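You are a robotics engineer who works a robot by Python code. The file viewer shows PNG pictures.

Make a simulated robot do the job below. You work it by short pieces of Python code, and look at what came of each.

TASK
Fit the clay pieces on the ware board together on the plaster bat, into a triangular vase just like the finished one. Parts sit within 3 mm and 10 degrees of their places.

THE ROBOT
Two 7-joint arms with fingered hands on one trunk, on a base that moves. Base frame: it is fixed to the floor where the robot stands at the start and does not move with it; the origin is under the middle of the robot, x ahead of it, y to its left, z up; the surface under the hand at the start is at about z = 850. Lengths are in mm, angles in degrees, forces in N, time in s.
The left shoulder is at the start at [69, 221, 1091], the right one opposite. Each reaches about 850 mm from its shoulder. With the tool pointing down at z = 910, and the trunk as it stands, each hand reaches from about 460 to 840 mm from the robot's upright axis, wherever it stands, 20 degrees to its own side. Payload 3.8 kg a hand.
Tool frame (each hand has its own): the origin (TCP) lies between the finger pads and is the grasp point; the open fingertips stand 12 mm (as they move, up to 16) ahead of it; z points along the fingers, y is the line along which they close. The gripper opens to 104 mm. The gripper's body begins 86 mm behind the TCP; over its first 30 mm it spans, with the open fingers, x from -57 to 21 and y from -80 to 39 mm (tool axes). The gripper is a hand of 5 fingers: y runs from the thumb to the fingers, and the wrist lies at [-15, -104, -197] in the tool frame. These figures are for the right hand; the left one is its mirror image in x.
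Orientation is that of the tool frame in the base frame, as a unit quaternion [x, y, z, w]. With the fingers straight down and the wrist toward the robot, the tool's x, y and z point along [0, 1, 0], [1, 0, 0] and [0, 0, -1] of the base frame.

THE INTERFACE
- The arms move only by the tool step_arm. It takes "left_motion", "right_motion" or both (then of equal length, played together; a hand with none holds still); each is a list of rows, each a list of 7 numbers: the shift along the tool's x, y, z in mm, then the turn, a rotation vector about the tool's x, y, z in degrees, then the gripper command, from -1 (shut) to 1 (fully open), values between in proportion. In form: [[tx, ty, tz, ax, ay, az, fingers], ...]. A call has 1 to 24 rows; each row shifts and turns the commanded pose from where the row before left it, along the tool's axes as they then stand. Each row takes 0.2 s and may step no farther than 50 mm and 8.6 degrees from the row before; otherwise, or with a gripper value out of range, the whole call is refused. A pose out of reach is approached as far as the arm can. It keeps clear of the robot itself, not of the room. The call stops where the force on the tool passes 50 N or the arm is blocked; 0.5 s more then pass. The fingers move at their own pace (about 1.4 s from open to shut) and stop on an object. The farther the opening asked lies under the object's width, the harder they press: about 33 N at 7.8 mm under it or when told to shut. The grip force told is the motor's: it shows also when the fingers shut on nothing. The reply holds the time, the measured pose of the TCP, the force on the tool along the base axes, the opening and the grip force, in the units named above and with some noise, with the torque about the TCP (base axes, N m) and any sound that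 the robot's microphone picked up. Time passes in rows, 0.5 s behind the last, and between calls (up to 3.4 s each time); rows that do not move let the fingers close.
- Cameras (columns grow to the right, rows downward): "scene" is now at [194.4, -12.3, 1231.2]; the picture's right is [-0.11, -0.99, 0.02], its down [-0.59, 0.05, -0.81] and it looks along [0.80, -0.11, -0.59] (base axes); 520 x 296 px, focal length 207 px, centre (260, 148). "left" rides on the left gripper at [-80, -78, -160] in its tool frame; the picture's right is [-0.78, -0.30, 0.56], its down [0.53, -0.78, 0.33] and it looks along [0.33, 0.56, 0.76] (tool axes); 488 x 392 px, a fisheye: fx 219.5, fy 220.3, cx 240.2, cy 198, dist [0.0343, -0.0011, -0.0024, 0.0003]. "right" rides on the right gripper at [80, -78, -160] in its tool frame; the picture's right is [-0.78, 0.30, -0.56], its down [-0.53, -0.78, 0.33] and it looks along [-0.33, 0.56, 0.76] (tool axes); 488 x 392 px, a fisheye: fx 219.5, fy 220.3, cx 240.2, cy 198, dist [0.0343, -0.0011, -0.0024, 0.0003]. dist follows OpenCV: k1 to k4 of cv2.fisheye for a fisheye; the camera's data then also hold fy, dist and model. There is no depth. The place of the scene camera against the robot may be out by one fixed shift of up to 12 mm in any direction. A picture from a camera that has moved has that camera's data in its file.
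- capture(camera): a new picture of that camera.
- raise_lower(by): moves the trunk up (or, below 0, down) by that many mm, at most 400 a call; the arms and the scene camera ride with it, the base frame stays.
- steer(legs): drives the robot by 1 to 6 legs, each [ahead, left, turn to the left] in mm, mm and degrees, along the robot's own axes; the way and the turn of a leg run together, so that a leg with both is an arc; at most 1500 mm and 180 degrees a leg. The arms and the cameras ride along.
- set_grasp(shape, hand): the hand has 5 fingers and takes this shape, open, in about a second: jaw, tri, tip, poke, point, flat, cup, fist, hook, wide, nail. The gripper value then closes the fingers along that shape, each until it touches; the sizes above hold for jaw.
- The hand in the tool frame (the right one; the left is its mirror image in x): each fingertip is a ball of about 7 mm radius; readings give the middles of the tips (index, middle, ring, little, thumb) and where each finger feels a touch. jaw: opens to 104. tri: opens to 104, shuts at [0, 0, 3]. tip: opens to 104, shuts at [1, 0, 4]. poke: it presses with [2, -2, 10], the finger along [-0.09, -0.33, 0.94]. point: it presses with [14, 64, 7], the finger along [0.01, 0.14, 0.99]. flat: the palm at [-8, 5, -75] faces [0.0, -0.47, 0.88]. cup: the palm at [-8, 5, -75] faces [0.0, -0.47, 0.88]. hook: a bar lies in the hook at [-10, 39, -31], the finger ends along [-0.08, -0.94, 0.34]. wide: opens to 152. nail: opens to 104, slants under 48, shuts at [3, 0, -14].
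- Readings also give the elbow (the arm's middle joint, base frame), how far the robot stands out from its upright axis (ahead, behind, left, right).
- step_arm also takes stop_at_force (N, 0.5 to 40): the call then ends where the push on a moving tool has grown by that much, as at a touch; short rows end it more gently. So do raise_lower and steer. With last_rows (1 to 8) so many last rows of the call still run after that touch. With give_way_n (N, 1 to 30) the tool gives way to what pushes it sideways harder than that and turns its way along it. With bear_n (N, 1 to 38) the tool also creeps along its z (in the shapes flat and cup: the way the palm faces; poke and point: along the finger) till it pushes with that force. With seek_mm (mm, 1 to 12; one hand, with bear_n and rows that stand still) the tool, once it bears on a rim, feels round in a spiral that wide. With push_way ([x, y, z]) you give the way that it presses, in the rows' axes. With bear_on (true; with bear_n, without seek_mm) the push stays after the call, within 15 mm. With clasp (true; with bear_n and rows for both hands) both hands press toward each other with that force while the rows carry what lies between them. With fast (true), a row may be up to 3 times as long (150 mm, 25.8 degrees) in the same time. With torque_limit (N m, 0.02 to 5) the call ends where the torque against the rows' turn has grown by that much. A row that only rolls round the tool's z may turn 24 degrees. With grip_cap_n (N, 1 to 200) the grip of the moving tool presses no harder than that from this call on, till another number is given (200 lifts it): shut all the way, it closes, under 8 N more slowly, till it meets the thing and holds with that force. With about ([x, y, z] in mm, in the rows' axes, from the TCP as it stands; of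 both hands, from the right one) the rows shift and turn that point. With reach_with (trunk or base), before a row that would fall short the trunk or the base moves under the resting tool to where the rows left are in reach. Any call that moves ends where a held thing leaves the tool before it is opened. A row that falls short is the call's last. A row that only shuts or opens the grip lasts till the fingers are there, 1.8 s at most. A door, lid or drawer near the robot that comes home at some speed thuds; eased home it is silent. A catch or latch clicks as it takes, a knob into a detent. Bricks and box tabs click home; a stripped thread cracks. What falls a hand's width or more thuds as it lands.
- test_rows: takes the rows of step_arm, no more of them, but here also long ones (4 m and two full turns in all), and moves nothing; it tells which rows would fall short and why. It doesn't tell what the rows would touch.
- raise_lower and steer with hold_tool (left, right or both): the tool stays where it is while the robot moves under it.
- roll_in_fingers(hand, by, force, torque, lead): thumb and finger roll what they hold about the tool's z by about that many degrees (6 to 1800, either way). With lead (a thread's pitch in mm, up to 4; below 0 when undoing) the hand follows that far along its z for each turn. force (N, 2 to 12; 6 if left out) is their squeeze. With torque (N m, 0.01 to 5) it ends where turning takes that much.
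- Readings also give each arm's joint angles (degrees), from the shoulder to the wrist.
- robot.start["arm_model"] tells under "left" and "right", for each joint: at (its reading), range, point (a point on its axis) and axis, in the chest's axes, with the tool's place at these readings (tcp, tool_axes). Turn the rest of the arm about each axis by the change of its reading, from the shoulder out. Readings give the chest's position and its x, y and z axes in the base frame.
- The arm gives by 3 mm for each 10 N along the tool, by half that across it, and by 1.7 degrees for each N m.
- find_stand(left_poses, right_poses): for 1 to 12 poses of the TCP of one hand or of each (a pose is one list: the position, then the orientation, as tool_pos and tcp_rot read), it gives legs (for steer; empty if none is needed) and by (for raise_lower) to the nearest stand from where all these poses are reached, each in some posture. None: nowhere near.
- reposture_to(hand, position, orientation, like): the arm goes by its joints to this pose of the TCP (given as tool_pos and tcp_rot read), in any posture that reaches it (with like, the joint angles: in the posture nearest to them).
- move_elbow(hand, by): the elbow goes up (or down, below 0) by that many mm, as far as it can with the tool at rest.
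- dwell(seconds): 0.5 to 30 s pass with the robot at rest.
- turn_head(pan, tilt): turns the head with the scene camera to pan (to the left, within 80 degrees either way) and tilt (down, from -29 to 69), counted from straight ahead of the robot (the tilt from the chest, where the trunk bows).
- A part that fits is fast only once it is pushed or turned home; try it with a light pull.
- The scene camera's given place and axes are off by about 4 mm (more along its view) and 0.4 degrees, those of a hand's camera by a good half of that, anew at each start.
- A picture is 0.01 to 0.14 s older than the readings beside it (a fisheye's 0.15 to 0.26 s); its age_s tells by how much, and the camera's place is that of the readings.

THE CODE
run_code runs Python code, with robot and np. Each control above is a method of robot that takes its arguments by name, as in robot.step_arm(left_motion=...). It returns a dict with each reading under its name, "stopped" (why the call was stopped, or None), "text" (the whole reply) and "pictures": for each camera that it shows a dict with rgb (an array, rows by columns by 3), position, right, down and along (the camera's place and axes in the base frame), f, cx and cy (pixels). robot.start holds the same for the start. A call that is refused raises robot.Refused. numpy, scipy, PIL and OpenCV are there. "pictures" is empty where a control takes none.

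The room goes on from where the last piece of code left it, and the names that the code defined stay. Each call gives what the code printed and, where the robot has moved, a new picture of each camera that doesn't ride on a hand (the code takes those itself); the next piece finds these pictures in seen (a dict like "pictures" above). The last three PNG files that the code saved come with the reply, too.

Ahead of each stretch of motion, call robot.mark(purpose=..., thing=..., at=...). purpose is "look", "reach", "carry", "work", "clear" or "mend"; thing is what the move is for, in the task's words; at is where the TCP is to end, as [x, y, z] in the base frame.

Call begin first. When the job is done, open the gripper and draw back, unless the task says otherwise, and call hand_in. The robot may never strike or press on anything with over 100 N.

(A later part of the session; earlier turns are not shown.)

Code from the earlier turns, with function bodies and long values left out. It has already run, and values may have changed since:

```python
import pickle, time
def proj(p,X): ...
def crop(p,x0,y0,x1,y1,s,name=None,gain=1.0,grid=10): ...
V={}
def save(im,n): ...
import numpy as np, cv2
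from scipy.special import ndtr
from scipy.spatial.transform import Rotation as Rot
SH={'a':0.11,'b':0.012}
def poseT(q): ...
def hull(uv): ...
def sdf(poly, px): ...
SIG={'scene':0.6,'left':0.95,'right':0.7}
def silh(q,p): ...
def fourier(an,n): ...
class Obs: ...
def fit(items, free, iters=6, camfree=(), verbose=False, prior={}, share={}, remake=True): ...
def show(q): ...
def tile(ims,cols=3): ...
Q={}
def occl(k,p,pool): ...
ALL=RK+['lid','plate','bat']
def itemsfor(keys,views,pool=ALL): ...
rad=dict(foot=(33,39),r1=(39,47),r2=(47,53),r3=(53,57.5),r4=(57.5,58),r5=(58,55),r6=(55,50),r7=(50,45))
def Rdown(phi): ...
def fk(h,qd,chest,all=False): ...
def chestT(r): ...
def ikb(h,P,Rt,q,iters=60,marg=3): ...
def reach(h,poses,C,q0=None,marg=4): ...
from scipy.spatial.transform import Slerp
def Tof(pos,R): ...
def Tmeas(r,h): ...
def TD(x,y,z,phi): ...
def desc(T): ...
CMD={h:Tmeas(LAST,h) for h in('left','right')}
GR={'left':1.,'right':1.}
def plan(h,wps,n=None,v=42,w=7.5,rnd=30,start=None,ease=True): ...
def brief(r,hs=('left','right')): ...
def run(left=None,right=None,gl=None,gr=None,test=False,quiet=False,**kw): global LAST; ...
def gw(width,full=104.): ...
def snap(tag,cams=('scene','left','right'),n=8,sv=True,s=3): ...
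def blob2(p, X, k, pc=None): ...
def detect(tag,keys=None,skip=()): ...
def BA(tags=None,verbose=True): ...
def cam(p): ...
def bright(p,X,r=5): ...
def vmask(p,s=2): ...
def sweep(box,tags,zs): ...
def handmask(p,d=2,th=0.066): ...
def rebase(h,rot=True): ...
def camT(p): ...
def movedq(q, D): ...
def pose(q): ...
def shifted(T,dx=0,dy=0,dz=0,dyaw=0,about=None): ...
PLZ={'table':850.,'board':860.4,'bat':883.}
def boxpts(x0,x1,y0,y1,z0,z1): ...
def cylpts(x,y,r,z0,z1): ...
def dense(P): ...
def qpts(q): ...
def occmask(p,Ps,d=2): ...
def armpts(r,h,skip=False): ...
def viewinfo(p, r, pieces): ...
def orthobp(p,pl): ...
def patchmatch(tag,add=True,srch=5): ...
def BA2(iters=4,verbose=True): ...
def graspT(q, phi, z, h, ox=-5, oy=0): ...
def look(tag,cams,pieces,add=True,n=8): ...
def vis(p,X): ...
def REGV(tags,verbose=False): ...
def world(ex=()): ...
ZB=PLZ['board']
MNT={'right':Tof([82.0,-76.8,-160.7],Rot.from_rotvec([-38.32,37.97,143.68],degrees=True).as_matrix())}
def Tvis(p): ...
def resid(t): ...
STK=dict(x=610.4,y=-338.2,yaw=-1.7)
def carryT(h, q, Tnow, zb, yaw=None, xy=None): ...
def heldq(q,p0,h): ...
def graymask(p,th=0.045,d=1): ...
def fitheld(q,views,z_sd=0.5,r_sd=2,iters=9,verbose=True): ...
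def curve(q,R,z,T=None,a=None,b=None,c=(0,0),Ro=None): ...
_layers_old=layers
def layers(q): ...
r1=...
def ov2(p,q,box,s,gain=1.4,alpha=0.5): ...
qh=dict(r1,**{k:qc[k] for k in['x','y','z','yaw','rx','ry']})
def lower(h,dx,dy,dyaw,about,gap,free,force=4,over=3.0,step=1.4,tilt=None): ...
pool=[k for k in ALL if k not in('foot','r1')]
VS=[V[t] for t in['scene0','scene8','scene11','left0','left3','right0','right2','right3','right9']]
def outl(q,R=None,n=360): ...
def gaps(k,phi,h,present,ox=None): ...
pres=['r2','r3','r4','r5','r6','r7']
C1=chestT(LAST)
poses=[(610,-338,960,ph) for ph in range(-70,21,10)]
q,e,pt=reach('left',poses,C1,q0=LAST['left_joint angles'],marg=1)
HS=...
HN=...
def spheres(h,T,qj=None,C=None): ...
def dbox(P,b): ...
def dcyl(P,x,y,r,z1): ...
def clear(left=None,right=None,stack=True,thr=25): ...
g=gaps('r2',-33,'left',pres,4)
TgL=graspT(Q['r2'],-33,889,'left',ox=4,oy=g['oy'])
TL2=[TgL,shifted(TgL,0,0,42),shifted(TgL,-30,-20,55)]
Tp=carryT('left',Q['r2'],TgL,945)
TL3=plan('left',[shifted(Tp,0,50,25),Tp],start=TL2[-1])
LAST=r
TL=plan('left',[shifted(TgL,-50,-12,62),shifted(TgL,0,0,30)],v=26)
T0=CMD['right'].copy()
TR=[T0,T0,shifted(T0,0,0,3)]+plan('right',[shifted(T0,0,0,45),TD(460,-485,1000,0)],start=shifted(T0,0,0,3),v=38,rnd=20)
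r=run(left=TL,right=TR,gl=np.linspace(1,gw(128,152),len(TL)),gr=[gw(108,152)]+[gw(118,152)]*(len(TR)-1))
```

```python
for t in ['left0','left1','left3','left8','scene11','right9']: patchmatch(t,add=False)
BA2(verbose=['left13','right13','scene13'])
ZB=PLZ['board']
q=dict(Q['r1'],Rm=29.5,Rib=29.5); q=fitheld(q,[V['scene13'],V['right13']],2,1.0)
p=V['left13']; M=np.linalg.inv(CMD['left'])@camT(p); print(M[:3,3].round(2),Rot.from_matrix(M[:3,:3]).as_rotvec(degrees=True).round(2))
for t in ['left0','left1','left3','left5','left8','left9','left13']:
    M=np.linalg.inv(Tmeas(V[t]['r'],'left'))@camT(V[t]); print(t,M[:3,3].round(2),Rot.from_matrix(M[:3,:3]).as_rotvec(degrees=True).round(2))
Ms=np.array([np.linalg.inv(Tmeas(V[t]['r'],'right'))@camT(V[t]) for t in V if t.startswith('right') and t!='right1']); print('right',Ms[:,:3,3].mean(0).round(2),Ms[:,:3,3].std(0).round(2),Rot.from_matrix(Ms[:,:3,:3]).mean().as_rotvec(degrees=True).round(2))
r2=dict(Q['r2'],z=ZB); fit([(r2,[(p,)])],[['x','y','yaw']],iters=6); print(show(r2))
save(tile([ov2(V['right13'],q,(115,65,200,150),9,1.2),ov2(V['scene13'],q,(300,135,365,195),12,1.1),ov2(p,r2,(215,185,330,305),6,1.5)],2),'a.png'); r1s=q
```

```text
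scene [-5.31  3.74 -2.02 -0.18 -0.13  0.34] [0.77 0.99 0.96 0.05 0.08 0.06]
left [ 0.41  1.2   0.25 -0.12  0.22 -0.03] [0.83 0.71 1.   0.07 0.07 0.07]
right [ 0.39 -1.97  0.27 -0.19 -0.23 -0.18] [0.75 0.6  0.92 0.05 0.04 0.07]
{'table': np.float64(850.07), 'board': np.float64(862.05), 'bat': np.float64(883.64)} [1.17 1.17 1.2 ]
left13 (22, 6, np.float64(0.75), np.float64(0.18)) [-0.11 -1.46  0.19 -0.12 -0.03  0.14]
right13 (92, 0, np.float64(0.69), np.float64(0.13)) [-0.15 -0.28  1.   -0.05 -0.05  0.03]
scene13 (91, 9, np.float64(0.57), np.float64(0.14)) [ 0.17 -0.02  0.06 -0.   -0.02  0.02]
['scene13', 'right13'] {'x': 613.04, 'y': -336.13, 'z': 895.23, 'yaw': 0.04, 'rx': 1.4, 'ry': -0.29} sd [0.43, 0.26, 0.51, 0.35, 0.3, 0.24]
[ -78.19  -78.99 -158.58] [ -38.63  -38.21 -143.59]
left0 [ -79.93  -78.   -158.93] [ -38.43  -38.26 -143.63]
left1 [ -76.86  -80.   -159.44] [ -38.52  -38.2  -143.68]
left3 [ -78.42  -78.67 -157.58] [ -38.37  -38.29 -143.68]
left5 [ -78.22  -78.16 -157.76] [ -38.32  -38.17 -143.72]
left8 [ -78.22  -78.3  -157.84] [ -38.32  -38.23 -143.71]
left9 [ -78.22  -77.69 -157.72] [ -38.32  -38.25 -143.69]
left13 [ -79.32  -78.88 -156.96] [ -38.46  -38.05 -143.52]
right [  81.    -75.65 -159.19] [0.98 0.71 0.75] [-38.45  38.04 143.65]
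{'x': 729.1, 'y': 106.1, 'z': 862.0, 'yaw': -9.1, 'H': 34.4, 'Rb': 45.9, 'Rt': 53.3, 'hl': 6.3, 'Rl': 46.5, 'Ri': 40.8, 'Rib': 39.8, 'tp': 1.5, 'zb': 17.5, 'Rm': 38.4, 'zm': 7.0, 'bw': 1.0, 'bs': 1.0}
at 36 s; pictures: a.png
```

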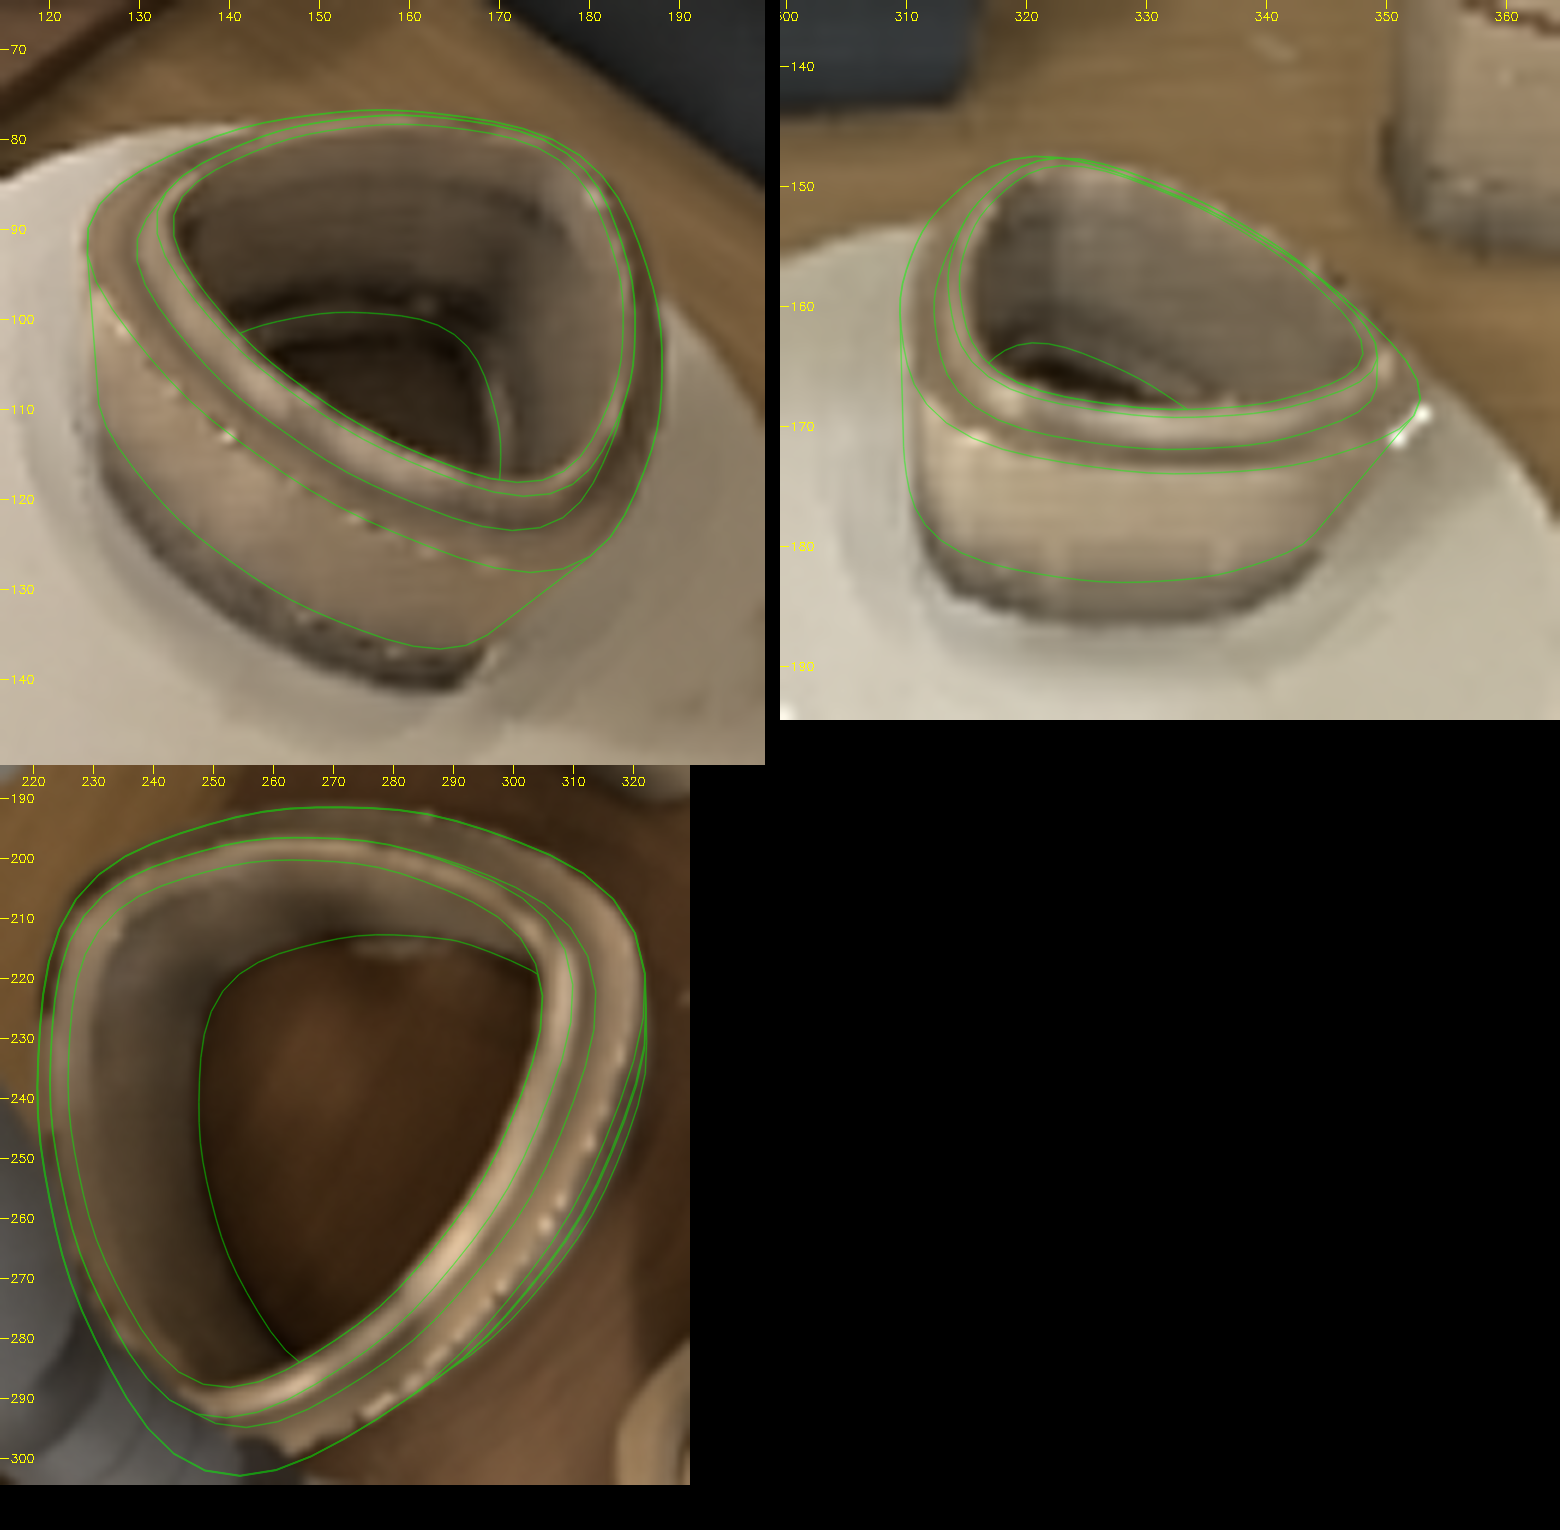

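```python
MNT['right']=Tof([81,-75.65,-159.2],Rot.from_rotvec([-38.45,38.04,143.65],degrees=True).as_matrix())
MNT['left']=Tof([-78.5,-78.6,-157.9],Rot.from_rotvec([-38.4,-38.2,-143.65],degrees=True).as_matrix())
b=dict(Q['bat'],z=850.07,H=33.6,x=610.8,y=-338.6,Rt=91.7,prior={}); fit([(b,[(V[t],[r1s]) for t in['right8','right5','right11','right13']])],[['x','y','Rt']],iters=6); print(show(b))
q=fitheld(dict(r1s,z=896,rx=0,ry=0),[V['scene13'],V['right13']],0.3,0.1)
q=fitheld(dict(r1s,z=896,rx=0,ry=0),[V['right12']],0.3,0.1)
def sync(h,p):
    T=Tvis(p); e=T[:3,3]-CMD[h][:3,3]; er=np.degrees(Rot.from_matrix(T[:3,:3]@CMD[h][:3,:3].T).as_rotvec()); print('seen-cmd',e.round(1),er.round(2)); CMD[h][:3,3]+=e*0.7
sync('left',V['left13']); Q['r2']=r2
Tg=graspT(r2,-33,888.5,'left',ox=4,oy=-2.1)
Ts=plan('left',[shifted(Tg,0,0,15),Tg],n=4,rnd=8)+[Tg]*2
r=run(left=Ts,gl=[gw(128,152),gw(126,152),gw(124,152),gw(122,152),-1,-1],grip_cap_n=13)
look('14',('left',),world()); p=V['left14']
qg=dict(r2,prior={}); fit([(qg,[(p,)])],[['x','y','yaw']],iters=6); print(pose(qg)); sync('left',p)
save(ov2(p,qg,(170,140,350,330),6,1.5),'a.png')
```

```text
{'x': 611.3, 'y': -338.8, 'z': 850.1, 'yaw': -2.2, 'H': 33.6, 'Rt': 91.7, 'Ri': 39.0, 'tp': 1.0, 'd': 4.0}
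['scene13', 'right13'] {'x': 613.68, 'y': -336.42, 'z': 895.8, 'yaw': 1.24, 'rx': 0.04, 'ry': 0.07} sd [0.25, 0.15, 0.5, 0.22, 0.1, 0.09]
['right12'] {'x': 611.51, 'y': -337.38, 'z': 896.3, 'yaw': -2.09, 'rx': 0.04, 'ry': 0.01} sd [0.11, 0.21, 0.36, 0.25, 0.09, 0.1]
seen-cmd [0.2 0.8 1. ] [ 0.11 -0.14  0.03]
t 38.4 stopped: None
  left [732.2 111.5 889.4] phi -32.87 tilt [ 0.05 -0.1 ] | meas-cmd [-0.8  3.2  0.9] [ 0.1 -0.1  0.1]
    F [-2.7, 1.1, 3.4] T [0.04, 0.12, -0.02] w 102.7 ff 12.6 elbow [354.6, 265.5, 976.7] q [66.9, 38.8, -35.1, 79.6, 63.1, -76.0, -11.7]
    tips [[-6.5, 61.0, 2.0], [11.3, 60.2, 3.6], [27.6, 54.8, -0.4], [43.2, 52.6, -17.8], [0.2, -59.1, 2.1]]
   > left_touch: [[-5.7, 53.3, -8.6], [12.0, 54.6, 3.5], [23.7, 52.7, -4.2], -, [-0.5, -50.6, -8.2]]
   > left joints allow a turn about the tool's z of: [60.0, -140.0]
   > chest position: [105.9, -123.3, 1102.7]
left14 20 5 dv [-0.93 -1.3   0.88 -0.    0.04  0.11] sd [0.23 0.18 0.16] px 0.33
{'x': 728.86, 'y': 105.95, 'z': 862.05, 'yaw': -9.85, 'rx': 0.0, 'ry': 0.0}
seen-cmd [-1.3  1.1  1.7] [ 0.16 -0.06  0.07]
at 38 s; pictures: scene, a.png
```

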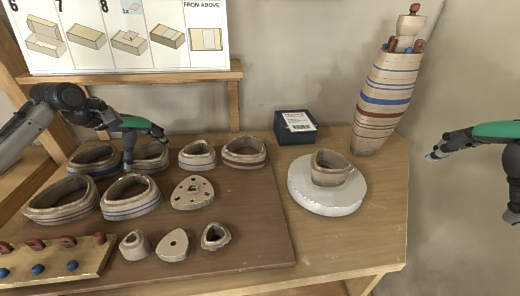

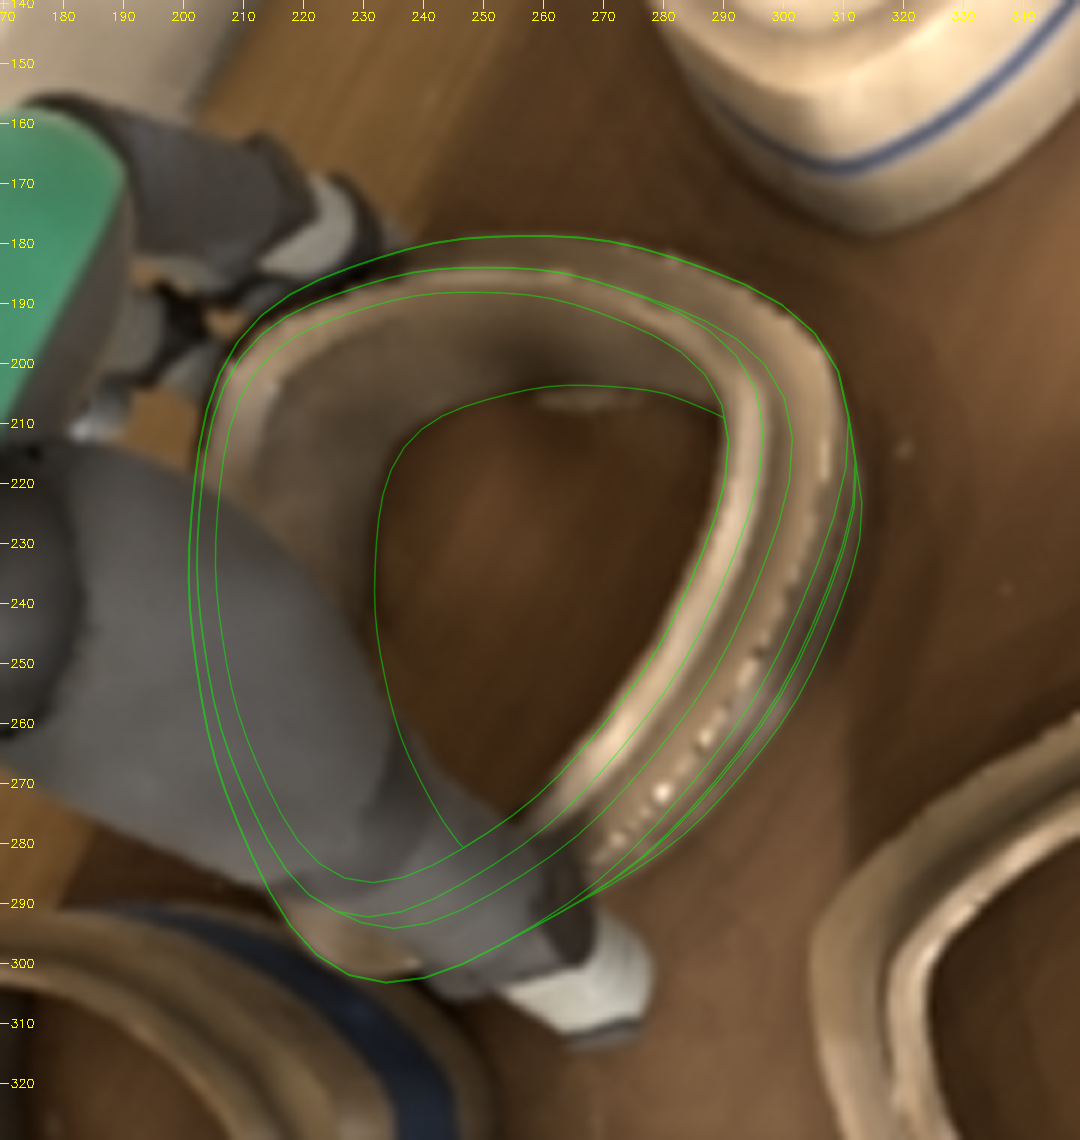

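```python
def design(s,q,pc=None,freeze=False):
    pc=cam(s.p) if pc is None else pc; sg=s.p.get('sig',SIG[s.p['name']]); px=s.px
    Ls=layers(q); al=[];ds=[]
    for ps,n in Ls:
        d=np.max([sdf(hull(proj(pc,P_)),px) for P_ in ps],0); ds.append(d); al.append(ndtr(-d/sg))
    if freeze:
        s.bas=[]
        for j,(ps,n) in enumerate(Ls):
            uv=proj(pc,ps[-1]); c=uv.mean(0); an=np.arctan2(*(px-c).T[::-1])
            if j==0: an0=an
            B=fourier(an,max(n,0)+(2 if n>=2 else 0))
            if n>=1 and not(n==1 and j<len(Ls)-1 and q['kind']=='ring'):
                ex=[np.exp(-np.clip(-ds[j],0,20)/5)[:,None]*fourier(an,2)]
                if j+1<len(Ls): ex.append(np.exp(-np.clip(np.min(ds[j+1:],0),0,20)/5)[:,None]*fourier(an,2))
                B=np.hstack([B]+ex)
            if n==-1: B=s.bas[0]
            s.bas.append(B)
        s.bg=np.c_[fourier(an0,7),fourier(an0,3)*np.exp(-np.clip(np.min(ds,0),0,20)/5)[:,None]]
    cov=np.zeros(len(px)); cols=[None]*len(Ls)
    for j in range(len(Ls)-1,-1,-1):
        c2=np.maximum(cov,al[j]); cols[j]=c2-cov; cov=c2
    for j,(ps,n) in enumerate(Ls):
        if n==-1: cols[0]=cols[0]+cols[j]
    return np.hstack([s.bg*(1-cov)[:,None]]+[s.bas[j]*cols[j][:,None] for j,(ps,n) in enumerate(Ls) if n!=-1])
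def prep(s,q):
    A=s.design(q,freeze=True); reg=[]
    for B in [s.bg]+[b for b,(ps,nn) in zip(s.bas,layers(q)) if nn!=-1]: reg+= [0.02]+[0.06]*(B.shape[1]-1)
    reg=np.array(reg); mu=np.where(reg==0.02,100.,0)[:,None]*np.ones(3)
    for it in range(3):
        Aw=A*s.w[:,None]; s.N=Aw.T@A+np.diag(reg); s.c=np.linalg.solve(s.N,Aw.T@s.I+reg[:,None]*mu)
        s.r=A@s.c-s.I; e=np.linalg.norm(s.r,axis=1); s.sc=max(np.median(e)*1.5,4); s.w=1/(1+(e/s.sc/2)**2)
    s.A=A
Obs.design=design; Obs.prep=prep
SIG.update(left=1.0,right=0.65,scene=0.55)
def fitN(items,free,n=9,**kw):
    return fit(items,free,iters=n,**kw)
t0=time.time()
r1b=dict(r1,z=ZB,H=34.3,Rb=40,Rl=40,tp=1.5,Rib=32.8,Rm=31.3,Ri=36.2,hl=6.5,bul=0.3,prior={'Rb':(40,.4),'bul':(.3,.4),'zm':(7,1)})
sd,O=fitN([(r1b,[(V[t],) for t in['right9','right8','right2','right3','right10']][:4])],[['x','y','yaw','H','Rb','Rt','Rl','Ri','Rib','Rm','hl','tp','bul']],15); print('r1',show(r1b),[o.sc for o in O[0]])
r2b=dict(r2,bul=.3,Rb=47,prior={'Rb':(47,.4),'bul':(.3,.4)})
sd,O=fitN([(r2b,[(V[t],occl('r2',V[t],pool)) for t in['left13','left3','right2','right3','right0','scene8']])],[['x','y','yaw','H','Rb','Rt','Rl','Ri','Rib','Rm','hl','tp','zb','bul']],15); print('r2',show(r2b))
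r7b=dict(Q['r7'],z=ZB,bul=.3,prior={'bul':(.3,.4)})
sd,O=fitN([(r7b,[(V[t],) for t in['left13','left14','right9','right10','right3','scene13']])],[['x','y','yaw','H','Rb','Rt','Rl','Ri','Rib','Rm','hl','tp','zb','bw','bul']],15); print('r7',show(r7b))
r4b=dict(Q['r4'],z=ZB,bul=.3,Rb=57,prior={'bul':(.3,.4)})
sd,O=fitN([(r4b,[(V[t],[r1b] if t!='scene13' else []) for t in['right9','right10','right8','right5','left3','scene13']])],[['x','y','yaw','H','Rb','Rt','Rl','Ri','Rib','Rm','hl','tp','zb','bw','bul']],15); print('r4',show(r4b))
print(time.time()-t0)
save(tile([ov2(V['right9'],r1b,(175,188,275,300),6),ov2(V['left13'],r2b,(215,185,330,305),6,1.5),ov2(V['right10'],r7b,(0,70,125,195),6),ov2(V['right10'],r4b,(130,65,260,180),6)],2),'a.png')
```

```text
r1 {'x': 604.5, 'y': -150.3, 'z': 862.0, 'yaw': 14.6, 'H': 35.5, 'Rb': 40.0, 'Rt': 47.0, 'hl': 6.7, 'Rl': 40.4, 'Ri': 36.0, 'Rib': 33.1, 'tp': 2.2, 'Rm': 33.0, 'zm': 6.9, 'bul': 0.5} [np.float64(11.279812681781674), np.float64(11.767319375001357), np.float64(8.290799127257308), np.float64(8.74823354702805)]
r2 {'x': 730.2, 'y': 106.3, 'z': 862.0, 'yaw': -9.8, 'H': 35.6, 'Rb': 47.4, 'Rt': 53.5, 'hl': 5.9, 'Rl': 46.3, 'Ri': 41.7, 'Rib': 38.9, 'tp': 3.2, 'zb': 18.1, 'Rm': 36.9, 'zm': 7.0, 'bw': 1.0, 'bs': 1.0, 'bul': 0.2}
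r7 {'x': 731.2, 'y': -21.3, 'z': 862.0, 'yaw': -9.6, 'H': 34.1, 'Rb': 50.1, 'Rt': 45.3, 'hl': 5.8, 'Rl': 41.3, 'Ri': 32.4, 'Rib': 43.2, 'tp': 4.5, 'zb': 17.8, 'Rm': 40.0, 'zm': 7.0, 'bw': 1.6, 'bs': 1.0, 'bul': -0.2}
r4 {'x': 732.5, 'y': -149.1, 'z': 862.0, 'yaw': -15.4, 'H': 35.3, 'Rb': 56.9, 'Rt': 58.5, 'hl': 6.7, 'Rl': 50.8, 'Ri': 47.2, 'Rib': 49.9, 'tp': 2.1, 'zb': 17.9, 'Rm': 48.1, 'zm': 7.0, 'bw': 1.1, 'bs': 1.0, 'bul': 0.6}
155.11030864715576
at 38 s; pictures: a.png
```

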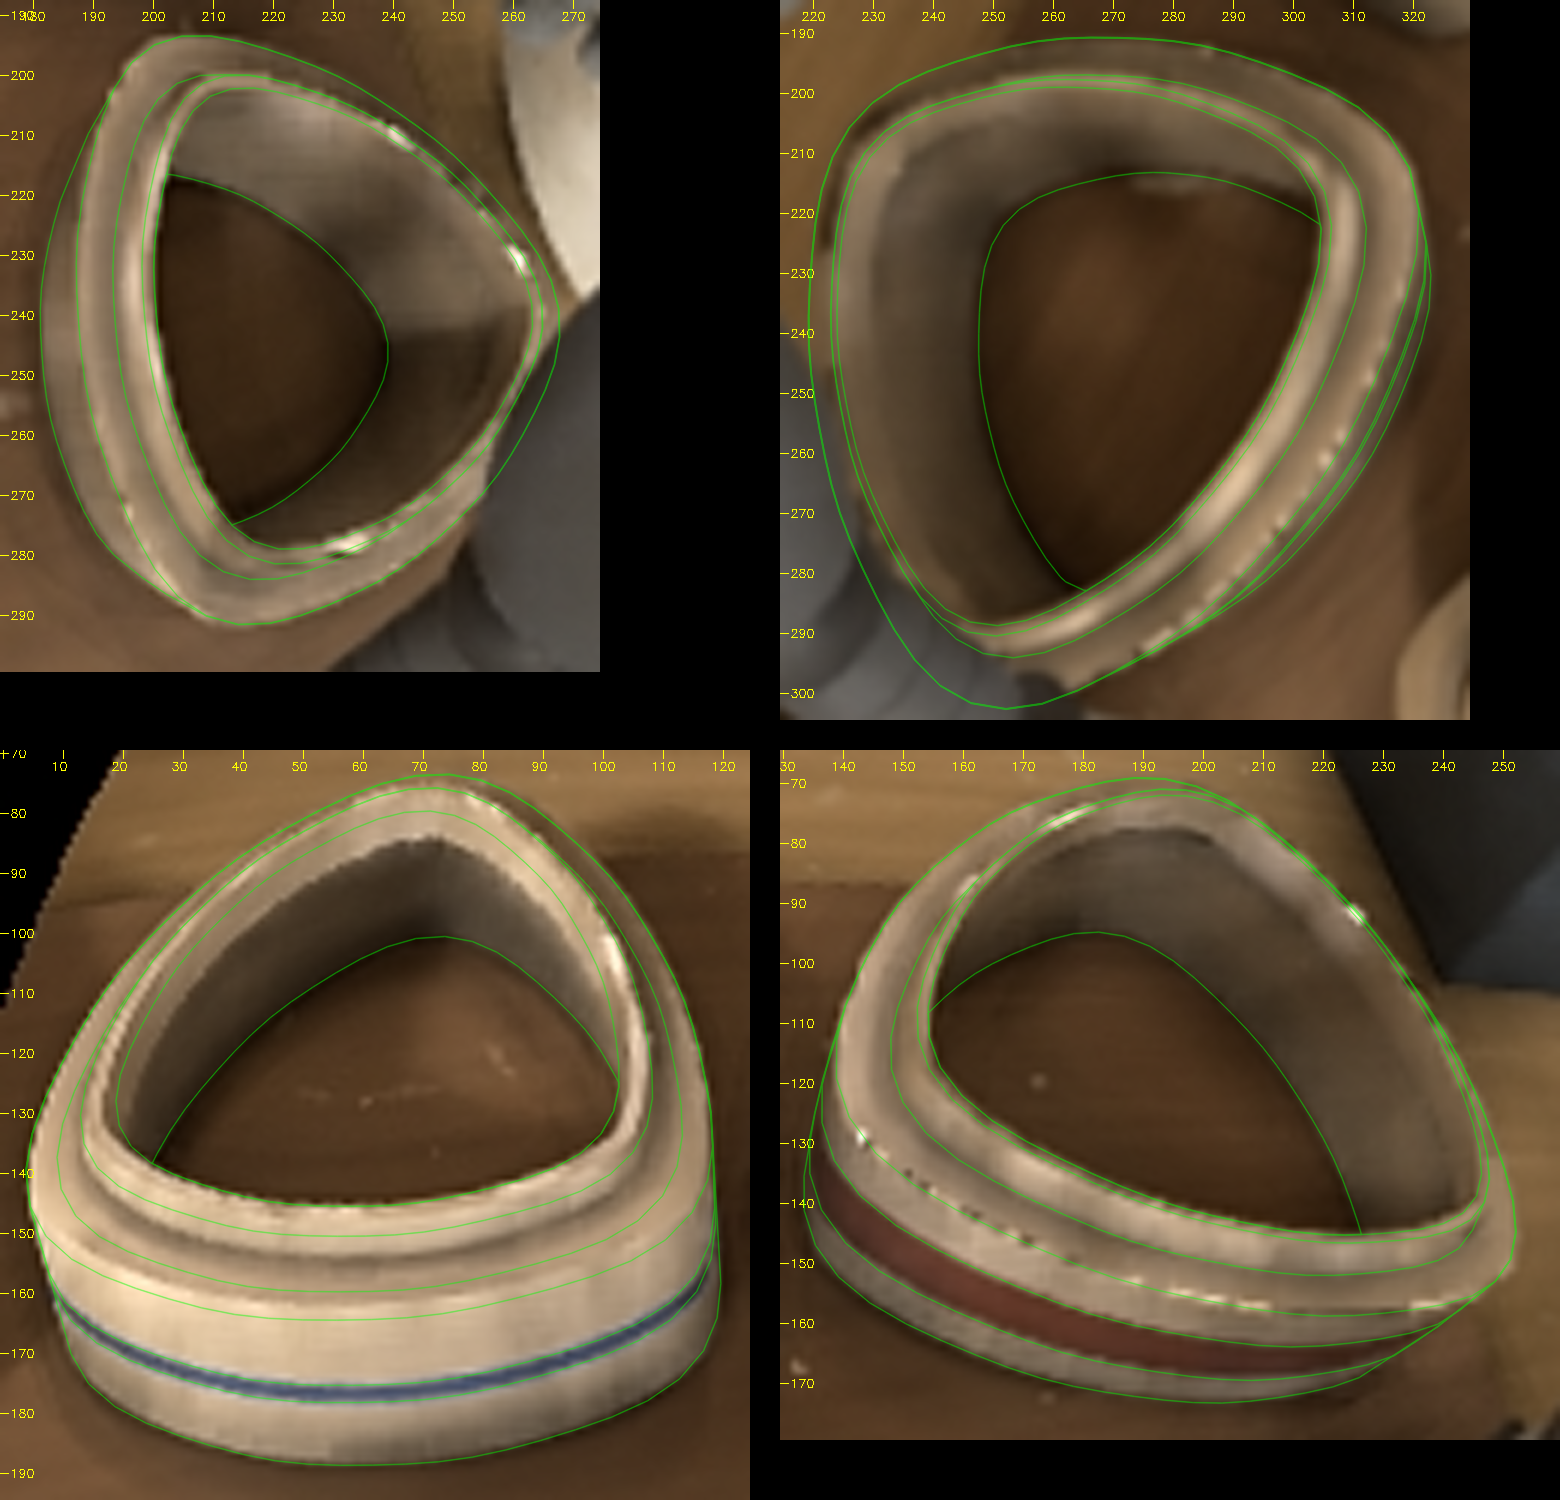

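```python
def layers(q):
    if q['kind']!='ring': return _layers_old(q)
    T=poseT(q); C=lambda R,z,**kw: curve(q,R,z,T,**kw); Ls=[]; H=q['H']; Rt=q['Rt']; Rb=q['Rb']
    Ro=lambda z: Rb+(Rt-Rb)*z/H+q.get('bul',0)*4*(z/H)*(1-z/H)
    top=C(Rt,H); Rl=Rt-q['dl'] if 'dl' in q else q['Rl']; Ri=Rt-q['di'] if 'di' in q else q['Ri']
    def above(z): return np.vstack([C(Ro(z),z),top]+([C(Ro(H/2),H/2)] if z<H/2-2 and q.get('bul',0)>0 else []))
    Ls.append(([above(0)],3))
    for (zc,w) in q.get('bands',[]):
        zc=zc*q.get('bs',1)+q['zb']; w=w*q.get('bw',1)
        Ls.append(([above(zc-w/2)],1)); Ls.append(([above(zc+w/2)],-1))
    Ls.append(([top],2)); hl=q['hl']; lt=C(Rl-q.get('tp',0),H+hl)
    Ls.append(([np.vstack([C(Rl,H),lt])],2)); Ls.append(([lt],2))
    it=C(Ri,H+hl); Ls.append(([it],2))
    if 'zi' in q: Ls.append(([it,C(q['Rib'],q['zi'])],1))
    else:
        i2=C(Ri,H); Ls.append(([it,i2],3))
        Ls.append(([it,i2,C(Rb-q['db'] if 'db' in q else q['Rib'],0),C(Ro(7)-q['dm'] if 'dm' in q else q['Rm'],7)],2))
    return Ls
_init=Obs.__init__
def init2(s,*a,**k):
    _init(s,*a,**k)
    if len(s.px)>2500:
        i=np.random.RandomState(0).permutation(len(s.px))[:2500]; s.px=s.px[i]; s.I=s.I[i]; s.w=s.w[i]
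Obs.__init__=init2
com=dict(H=35.8,hl=6.5,dl=7.2,tp=1.8,di=11.3,db=7.,dm=9.5,zb=18.)
for q in(r1b,r2b,r7b,r4b): q.update(com); q['prior']={'bul':(.3,.3),'Rb':(q['Rb'],0.5)}
it=[(r1b,[(V[t],) for t in['right9','right8','right3']]),(r2b,[(V['left13'],),(V['right2'],occl('r2',V['right2'],pool))]),(r7b,[(V[t],) for t in['left14','right10']]),(r4b,[(V[t],[r1b]) for t in['right10','right8']])]
sh=['H','hl','dl','tp','di','db','dm']; t0=time.time()
sd,O=fit(it,[['x','y','yaw','Rb','Rt','bul']+sh+(['zb','bw'] if i else []) for i in range(4)],iters=12,share={k:k for k in sh+['zb']})
for q,_ in it: print(show(q))
print(time.time()-t0)
com={k:r2b[k] for k in com}
r1s=dict(r1b,x=611.5,y=-337.5,z=896,yaw=-1,prior={}); r1s['db']=10;r1s['dm']=11.5
a=fitheld(r1s,[V['scene13'],V['right13']],1,0.1,6); b_=fitheld(r1s,[V['right12'],V['scene12']],1,0.5,6); c=fitheld(r1s,[V['right13']],.1,0.1,6); d=fitheld(r1s,[V['scene13']],.1,0.1,6)
save(tile([ov2(V['right13'],a,(115,65,200,150),8,1.2),ov2(V['left13'],r2b,(215,185,330,305),6,1.5),ov2(V['right10'],r7b,(0,70,125,195),6),ov2(V['right10'],r4b,(130,65,260,180),6)],2),'a.png')
```

```text
{'x': 604.5, 'y': -150.4, 'z': 862.0, 'yaw': 14.7, 'H': 35.2, 'Rb': 40.1, 'Rt': 47.1, 'hl': 7.0, 'Rl': 40.4, 'Ri': 36.0, 'Rib': 33.1, 'tp': 1.2, 'Rm': 33.0, 'zm': 6.9, 'bul': 0.5, 'dl': 7.8, 'di': 11.1, 'db': 7.1, 'dm': 8.9, 'zb': 18.0}
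{'x': 729.8, 'y': 106.2, 'z': 862.0, 'yaw': -9.5, 'H': 35.2, 'Rb': 47.2, 'Rt': 52.9, 'hl': 7.0, 'Rl': 46.3, 'Ri': 41.7, 'Rib': 38.9, 'tp': 1.2, 'zb': 18.3, 'Rm': 36.9, 'zm': 7.0, 'bw': 1.2, 'bs': 1.0, 'bul': 0.3, 'dl': 7.8, 'di': 11.1, 'db': 7.1, 'dm': 8.9}
{'x': 731.0, 'y': -21.4, 'z': 862.0, 'yaw': -9.3, 'H': 35.2, 'Rb': 50.0, 'Rt': 44.7, 'hl': 7.0, 'Rl': 41.3, 'Ri': 32.4, 'Rib': 43.2, 'tp': 1.2, 'zb': 18.3, 'Rm': 40.0, 'zm': 7.0, 'bw': 1.6, 'bs': 1.0, 'bul': 0.2, 'dl': 7.8, 'di': 11.1, 'db': 7.1, 'dm': 8.9}
{'x': 732.4, 'y': -149.1, 'z': 862.0, 'yaw': -15.5, 'H': 35.2, 'Rb': 56.9, 'Rt': 58.4, 'hl': 7.0, 'Rl': 50.8, 'Ri': 47.2, 'Rib': 49.9, 'tp': 1.2, 'zb': 18.3, 'Rm': 48.1, 'zm': 7.0, 'bw': 1.1, 'bs': 1.0, 'bul': 0.8, 'dl': 7.8, 'di': 11.1, 'db': 7.1, 'dm': 8.9}
38.60694622993469
['scene13', 'right13'] {'x': 610.67, 'y': -337.79, 'z': 896.55, 'yaw': -1.77, 'rx': 0.02, 'ry': 0.01} sd [0.34, 0.17, 0.5, 0.34, 0.1, 0.1]
['right12', 'scene12'] {'x': 611.43, 'y': -337.76, 'z': 896.27, 'yaw': -2.46, 'rx': -0.2, 'ry': 0.38} sd [0.19, 0.3, 0.42, 0.29, 0.22, 0.27]
['right13'] {'x': 611.07, 'y': -337.36, 'z': 896.0, 'yaw': -1.18, 'rx': 0.01, 'ry': -0.0} sd [0.24, 0.19, 0.56, 0.1, 0.1, 0.1]
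['scene13'] {'x': 612.37, 'y': -338.84, 'z': 896.0, 'yaw': -2.7, 'rx': 0.01, 'ry': -0.01} sd [0.31, 0.31, 0.95, 0.1, 0.1, 0.1]
at 38 s; pictures: a.png
```

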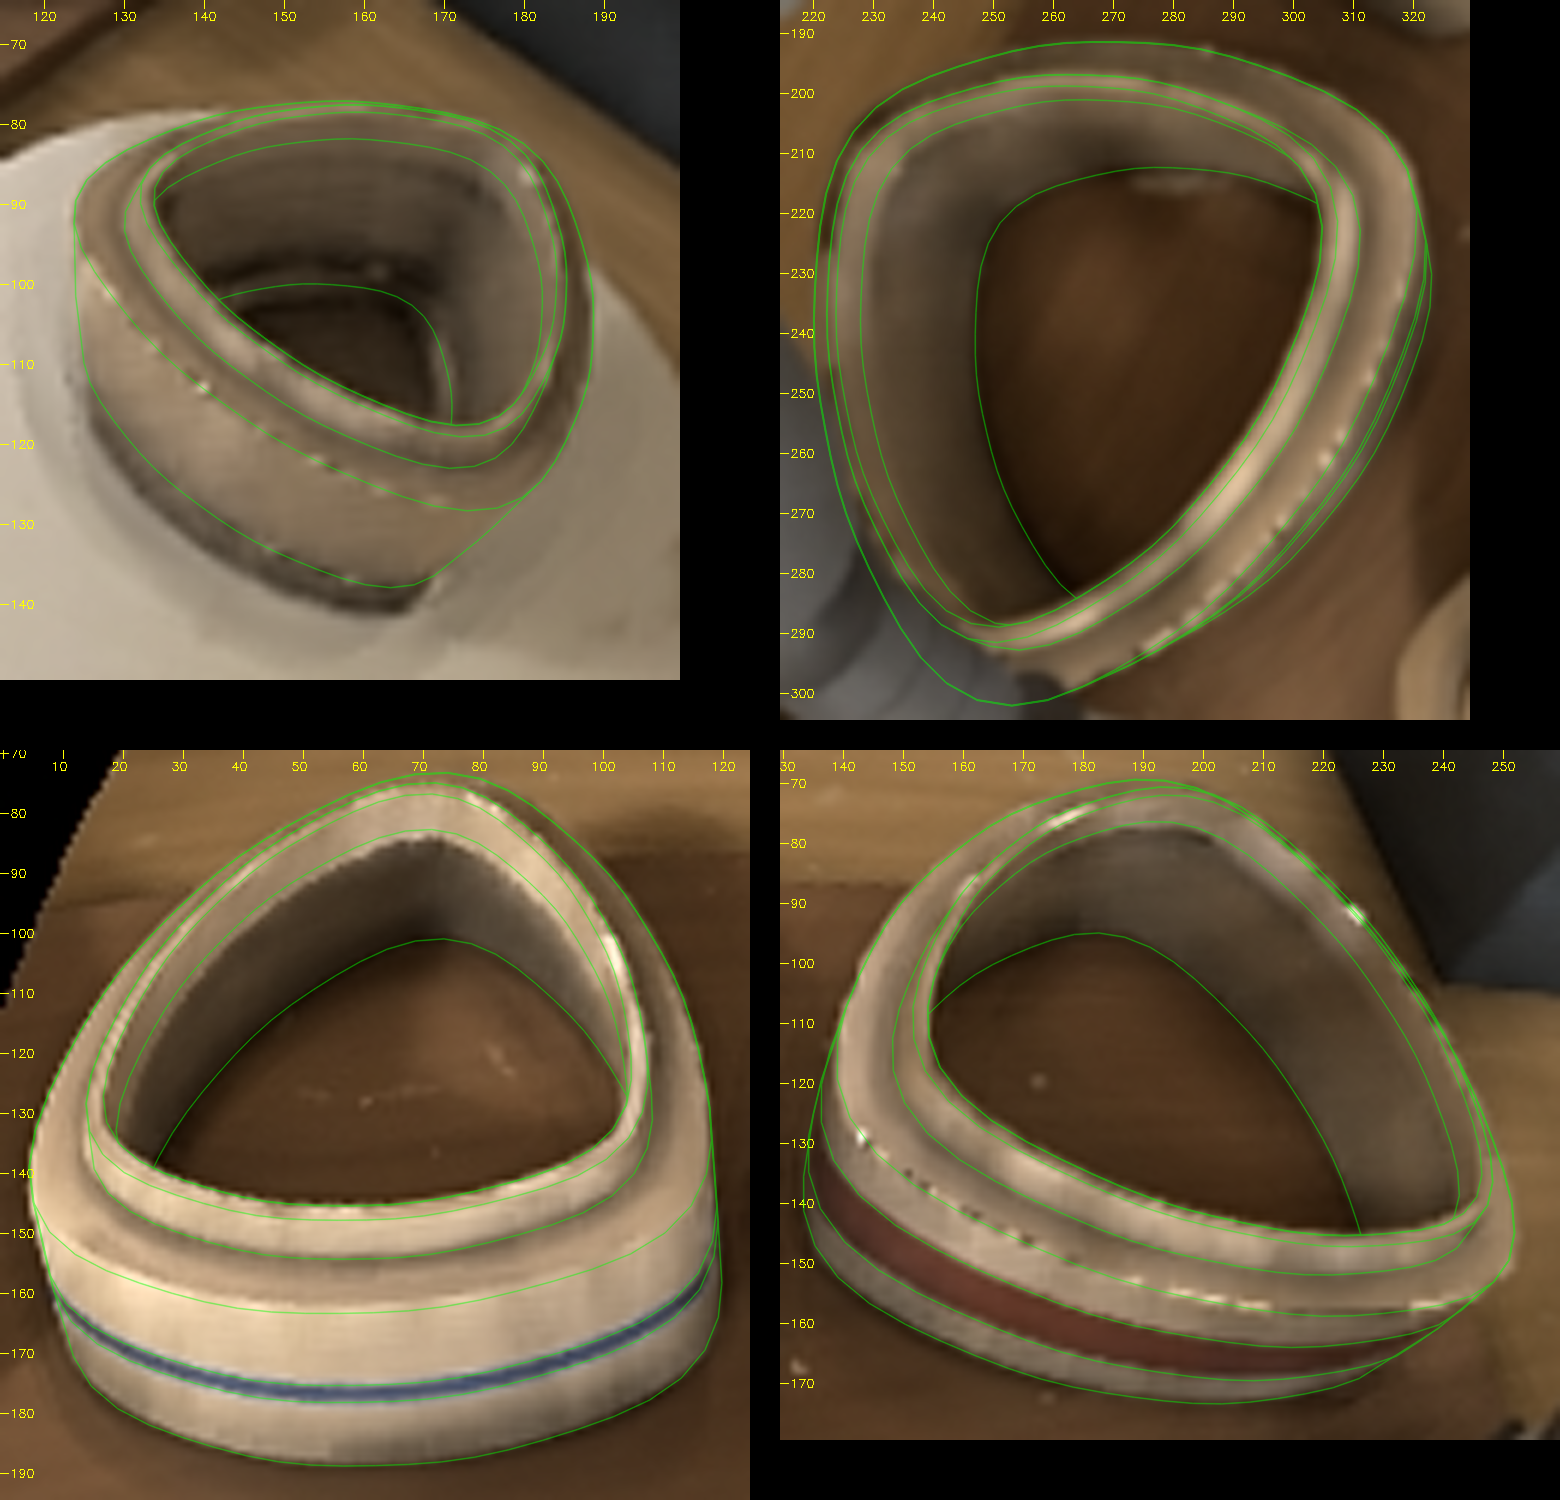

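```python
Q['r1']=dict(r1s,x=611,y=-337.8,z=896.4,yaw=-1.8); Q['r2']=r2b; Q['r7']=r7b; Q['r4']=r4b
for k,(a,b_) in dict(r3=(52.9,56.9),r5=(58.4,55.5),r6=(55.5,50)).items(): Q[k].update(com); Q[k].update(Rb=a,Rt=b_,bul=0.5,z=ZB,bw=1.15)
STK.update(x=611,y=-337.8,yaw=-1.8,top=938.6)
qg=dict(r2b,prior={}); fit([(qg,[(V['left14'],)])],[['x','y','yaw']],iters=6); print(pose(qg))
Th=carryT('left',qg,CMD['left'],947); print(desc(Th)); T0=CMD['left'].copy()
def blend(Ta,Tb,a,pos):
    return Tof(pos,Slerp([0,1],Rot.from_matrix([Ta[:3,:3],Tb[:3,:3]]))(a).as_matrix())
Ts=plan('left',[shifted(T0,0,0,30),shifted(T0,-14,-3,50),blend(T0,Th,.15,T0[:3,3]+[-70,-50,82]),shifted(Th,4,45,22),shifted(Th,0,0,12),Th],v=42,rnd=14)+[Th]
clear(Ts)
for T in Ts[:7]: print((T[:3,3]-T0[:3,3]).round(0))
run(left=Ts,test=True)
robot.mark(purpose='carry',thing='ring with one thin red line onto the stack',at=list(Th[:3,3]-[0,0,15]))
r=run(left=Ts)
def hover(tag,h,qg,p0,key,cams=None):
    cams=cams or ('left','right','scene')
    ps=look(tag,cams,world([key])+[heldq(qg,p0,h)],add=False); p=V[h+tag]
    for v in ps:
        if v['name']=='scene': v['mask']=graymask(v)
        elif v['name']!=h: v['mask']=handmask(v)|graymask(v,0.066,2)
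    qp=movedq(qg,camT(p)@np.linalg.inv(camT(p0))); print('pred',pose(qp)); sync(h,p)
    return qp,ps
qp,ps=hover('15','left',qg,V['left14'],'r2')
qa=fitheld(qp,ps[:1],1); qh=fitheld(qa,ps,1.5)
def ovs(ps,q,size=520,pad=12,gain=1.3):
    out=[]
    for p in ps:
        h=silh(q,cam(p)); H,W=p['rgb'].shape[:2]; x0,y0=np.maximum(np.floor(h.min(0)-pad).astype(int),0); x1,y1=np.minimum(np.ceil(h.max(0)+pad).astype(int),[W,H])
        if x1-x0>5 and y1-y0>5: out.append(ov2(p,q,(x0,y0,x1,y1),max(1,int(size/max(x1-x0,y1-y0))),gain))
    return out
save(tile(ovs(ps,qh,780),2),'a.png')
```

```text
{'x': 729.85, 'y': 105.94, 'z': 862.05, 'yaw': -8.76, 'rx': 0.0, 'ry': 0.0}
[ 612.86 -334.4   974.67] phi -26.04 tilt [0. 0.]
{'left-ledge': (16.2, 2, 'knuckle'), 'left-frame': (9.5, 3, 'elbow'), 'arms': (71.8, 16, 'camera/knuckle')}
[ 0. -0. 10.]
[-4. -1. 34.]
[-26. -13.  57.]
[-52. -35.  72.]
[-71. -62.  83.]
[-76. -98.  85.]
[ -81. -135.   88.]
18 rows: every row is in reach
left fingertips at the last pose, as now bent (base frame): [[665.0, -368.0, 972.0], [672.0, -351.0, 970.0], [675.0, -334.0, 974.0], [680.0, -320.0, 991.0], [561.0, -309.0, 972.0]]
t 42.2 stopped: None
  left [ 612.6 -333.6  972.6] phi -26.09 tilt [-0.19 -0.12] | meas-cmd [-0.3  0.8 -2.1] [-0.2 -0.1 -0. ]
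    F [-0.5, 0.4, -1.5] T [0.02, 0.0, -0.01] w 103.8 ff 12.9 elbow [430.3, 32.1, 1085.4] q [97.8, -7.6, -72.6, 72.1, 52.0, -81.7, 49.8]
    tips [[-5.6, 60.6, 2.3], [11.1, 58.2, 3.8], [27.7, 52.8, 1.1], [43.2, 52.6, -17.8], [1.5, -59.8, 0.6]]
   > left_touch: [[-5.5, 51.2, -5.2], [10.9, 53.5, 4.3], [24.2, 49.1, 0.8], -, [-0.1, -52.8, -8.0]]
   > left joints allow a turn about the tool's z of: [80.0, -40.0]
   > chest position: [105.7, -124.1, 1103.3]
Traceback (most recent call last):
  File "code31", line 62, in patchmatch
    B,ok,res=orthobp(p,pl); okE=cv2.erode(ok.astype(np.uint8),np.ones((2*HP+1,2*HP+1)))>0
             ~~~~~~~^^^^^^
  File "code31", line 50, in orthobp
    occ=occmask(p,[qpts(q) for q in p['pieces']]+STATIC+([cylpts(611.5,-340,93,850,884)] if pl!='bat' else []))|p['armmask']|p['bad']
                   ~~~~^^^
  File "code31", line 14, in qpts
    def qpts(q): return np.vstack([l[0][0] for l in layers(q)])
                                                    ~~~~~~^^^
  File "code48", line 18, in layers
    Ls.append(([it,i2,C(Rb-q['db'] if 'db' in q else q['Rib'],0),C(Ro(7)-q['dm'] if 'dm' in q else q['Rm'],7)],2))
                                                                                                   ~^^^^^^
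KeyError: 'Rm'
at 42 s; pictures: scene
```

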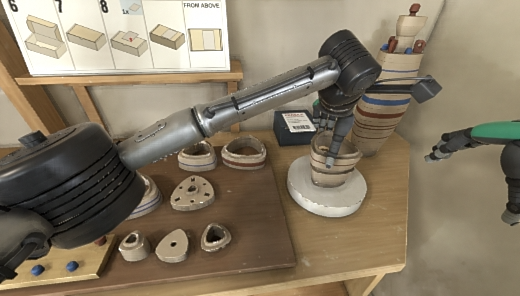

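```python
Q['neck'].update(Rm=11,H=32,hl=7,tp=1.2); Q['flare'].update(Rm=11,H=18.5,hl=7,tp=1.2)
qp,ps=hover('15','left',qg,V['left14'],'r2')
qa=fitheld(qp,ps[:1],1); qh=fitheld(qa,ps,1.5)
def ovs(ps,q,size=520,pad=12,gain=1.3):
    out=[]
    for p in ps:
        h=silh(q,cam(p)); H,W=p['rgb'].shape[:2]; x0,y0=np.maximum(np.floor(h.min(0)-pad).astype(int),0); x1,y1=np.minimum(np.ceil(h.max(0)+pad).astype(int),[W,H])
        if x1-x0>5 and y1-y0>5: out.append(ov2(p,q,(x0,y0,x1,y1),max(1,int(size/max(x1-x0,y1-y0))),gain))
    return out
save(tile(ovs(ps,qh,780),2),'a.png')
```

```text
left15 74 2 dv [-0.09  0.28 -0.37 -0.18 -0.02  0.07] sd [0.18 0.16 0.09] px 0.19
right15 90 0 dv [-0.42  0.99  0.21  0.04 -0.06  0.07] sd [0.18 0.18 0.11] px 0.17
scene15 81 5 dv [-0.06  0.22 -0.03  0.02  0.01  0.01] sd [0.26 0.3  0.13] px 0.11
pred {'x': 610.41, 'y': -338.06, 'z': 945.72, 'yaw': -1.9, 'rx': -0.22, 'ry': -0.03}
seen-cmd [-1.   0.1 -0.8] [-0.06 -0.07 -0.03]
['left15'] {'x': 609.83, 'y': -334.46, 'z': 944.84, 'yaw': -3.22, 'rx': 3.68, 'ry': -0.6} sd [0.34, 0.25, 0.48, 0.55, 0.46, 0.28]
['left15', 'right15', 'scene15'] {'x': 609.87, 'y': -334.14, 'z': 945.41, 'yaw': -3.34, 'rx': 4.25, 'ry': -0.81} sd [0.15, 0.15, 0.29, 0.16, 0.18, 0.13]
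at 42 s; pictures: a.png
```

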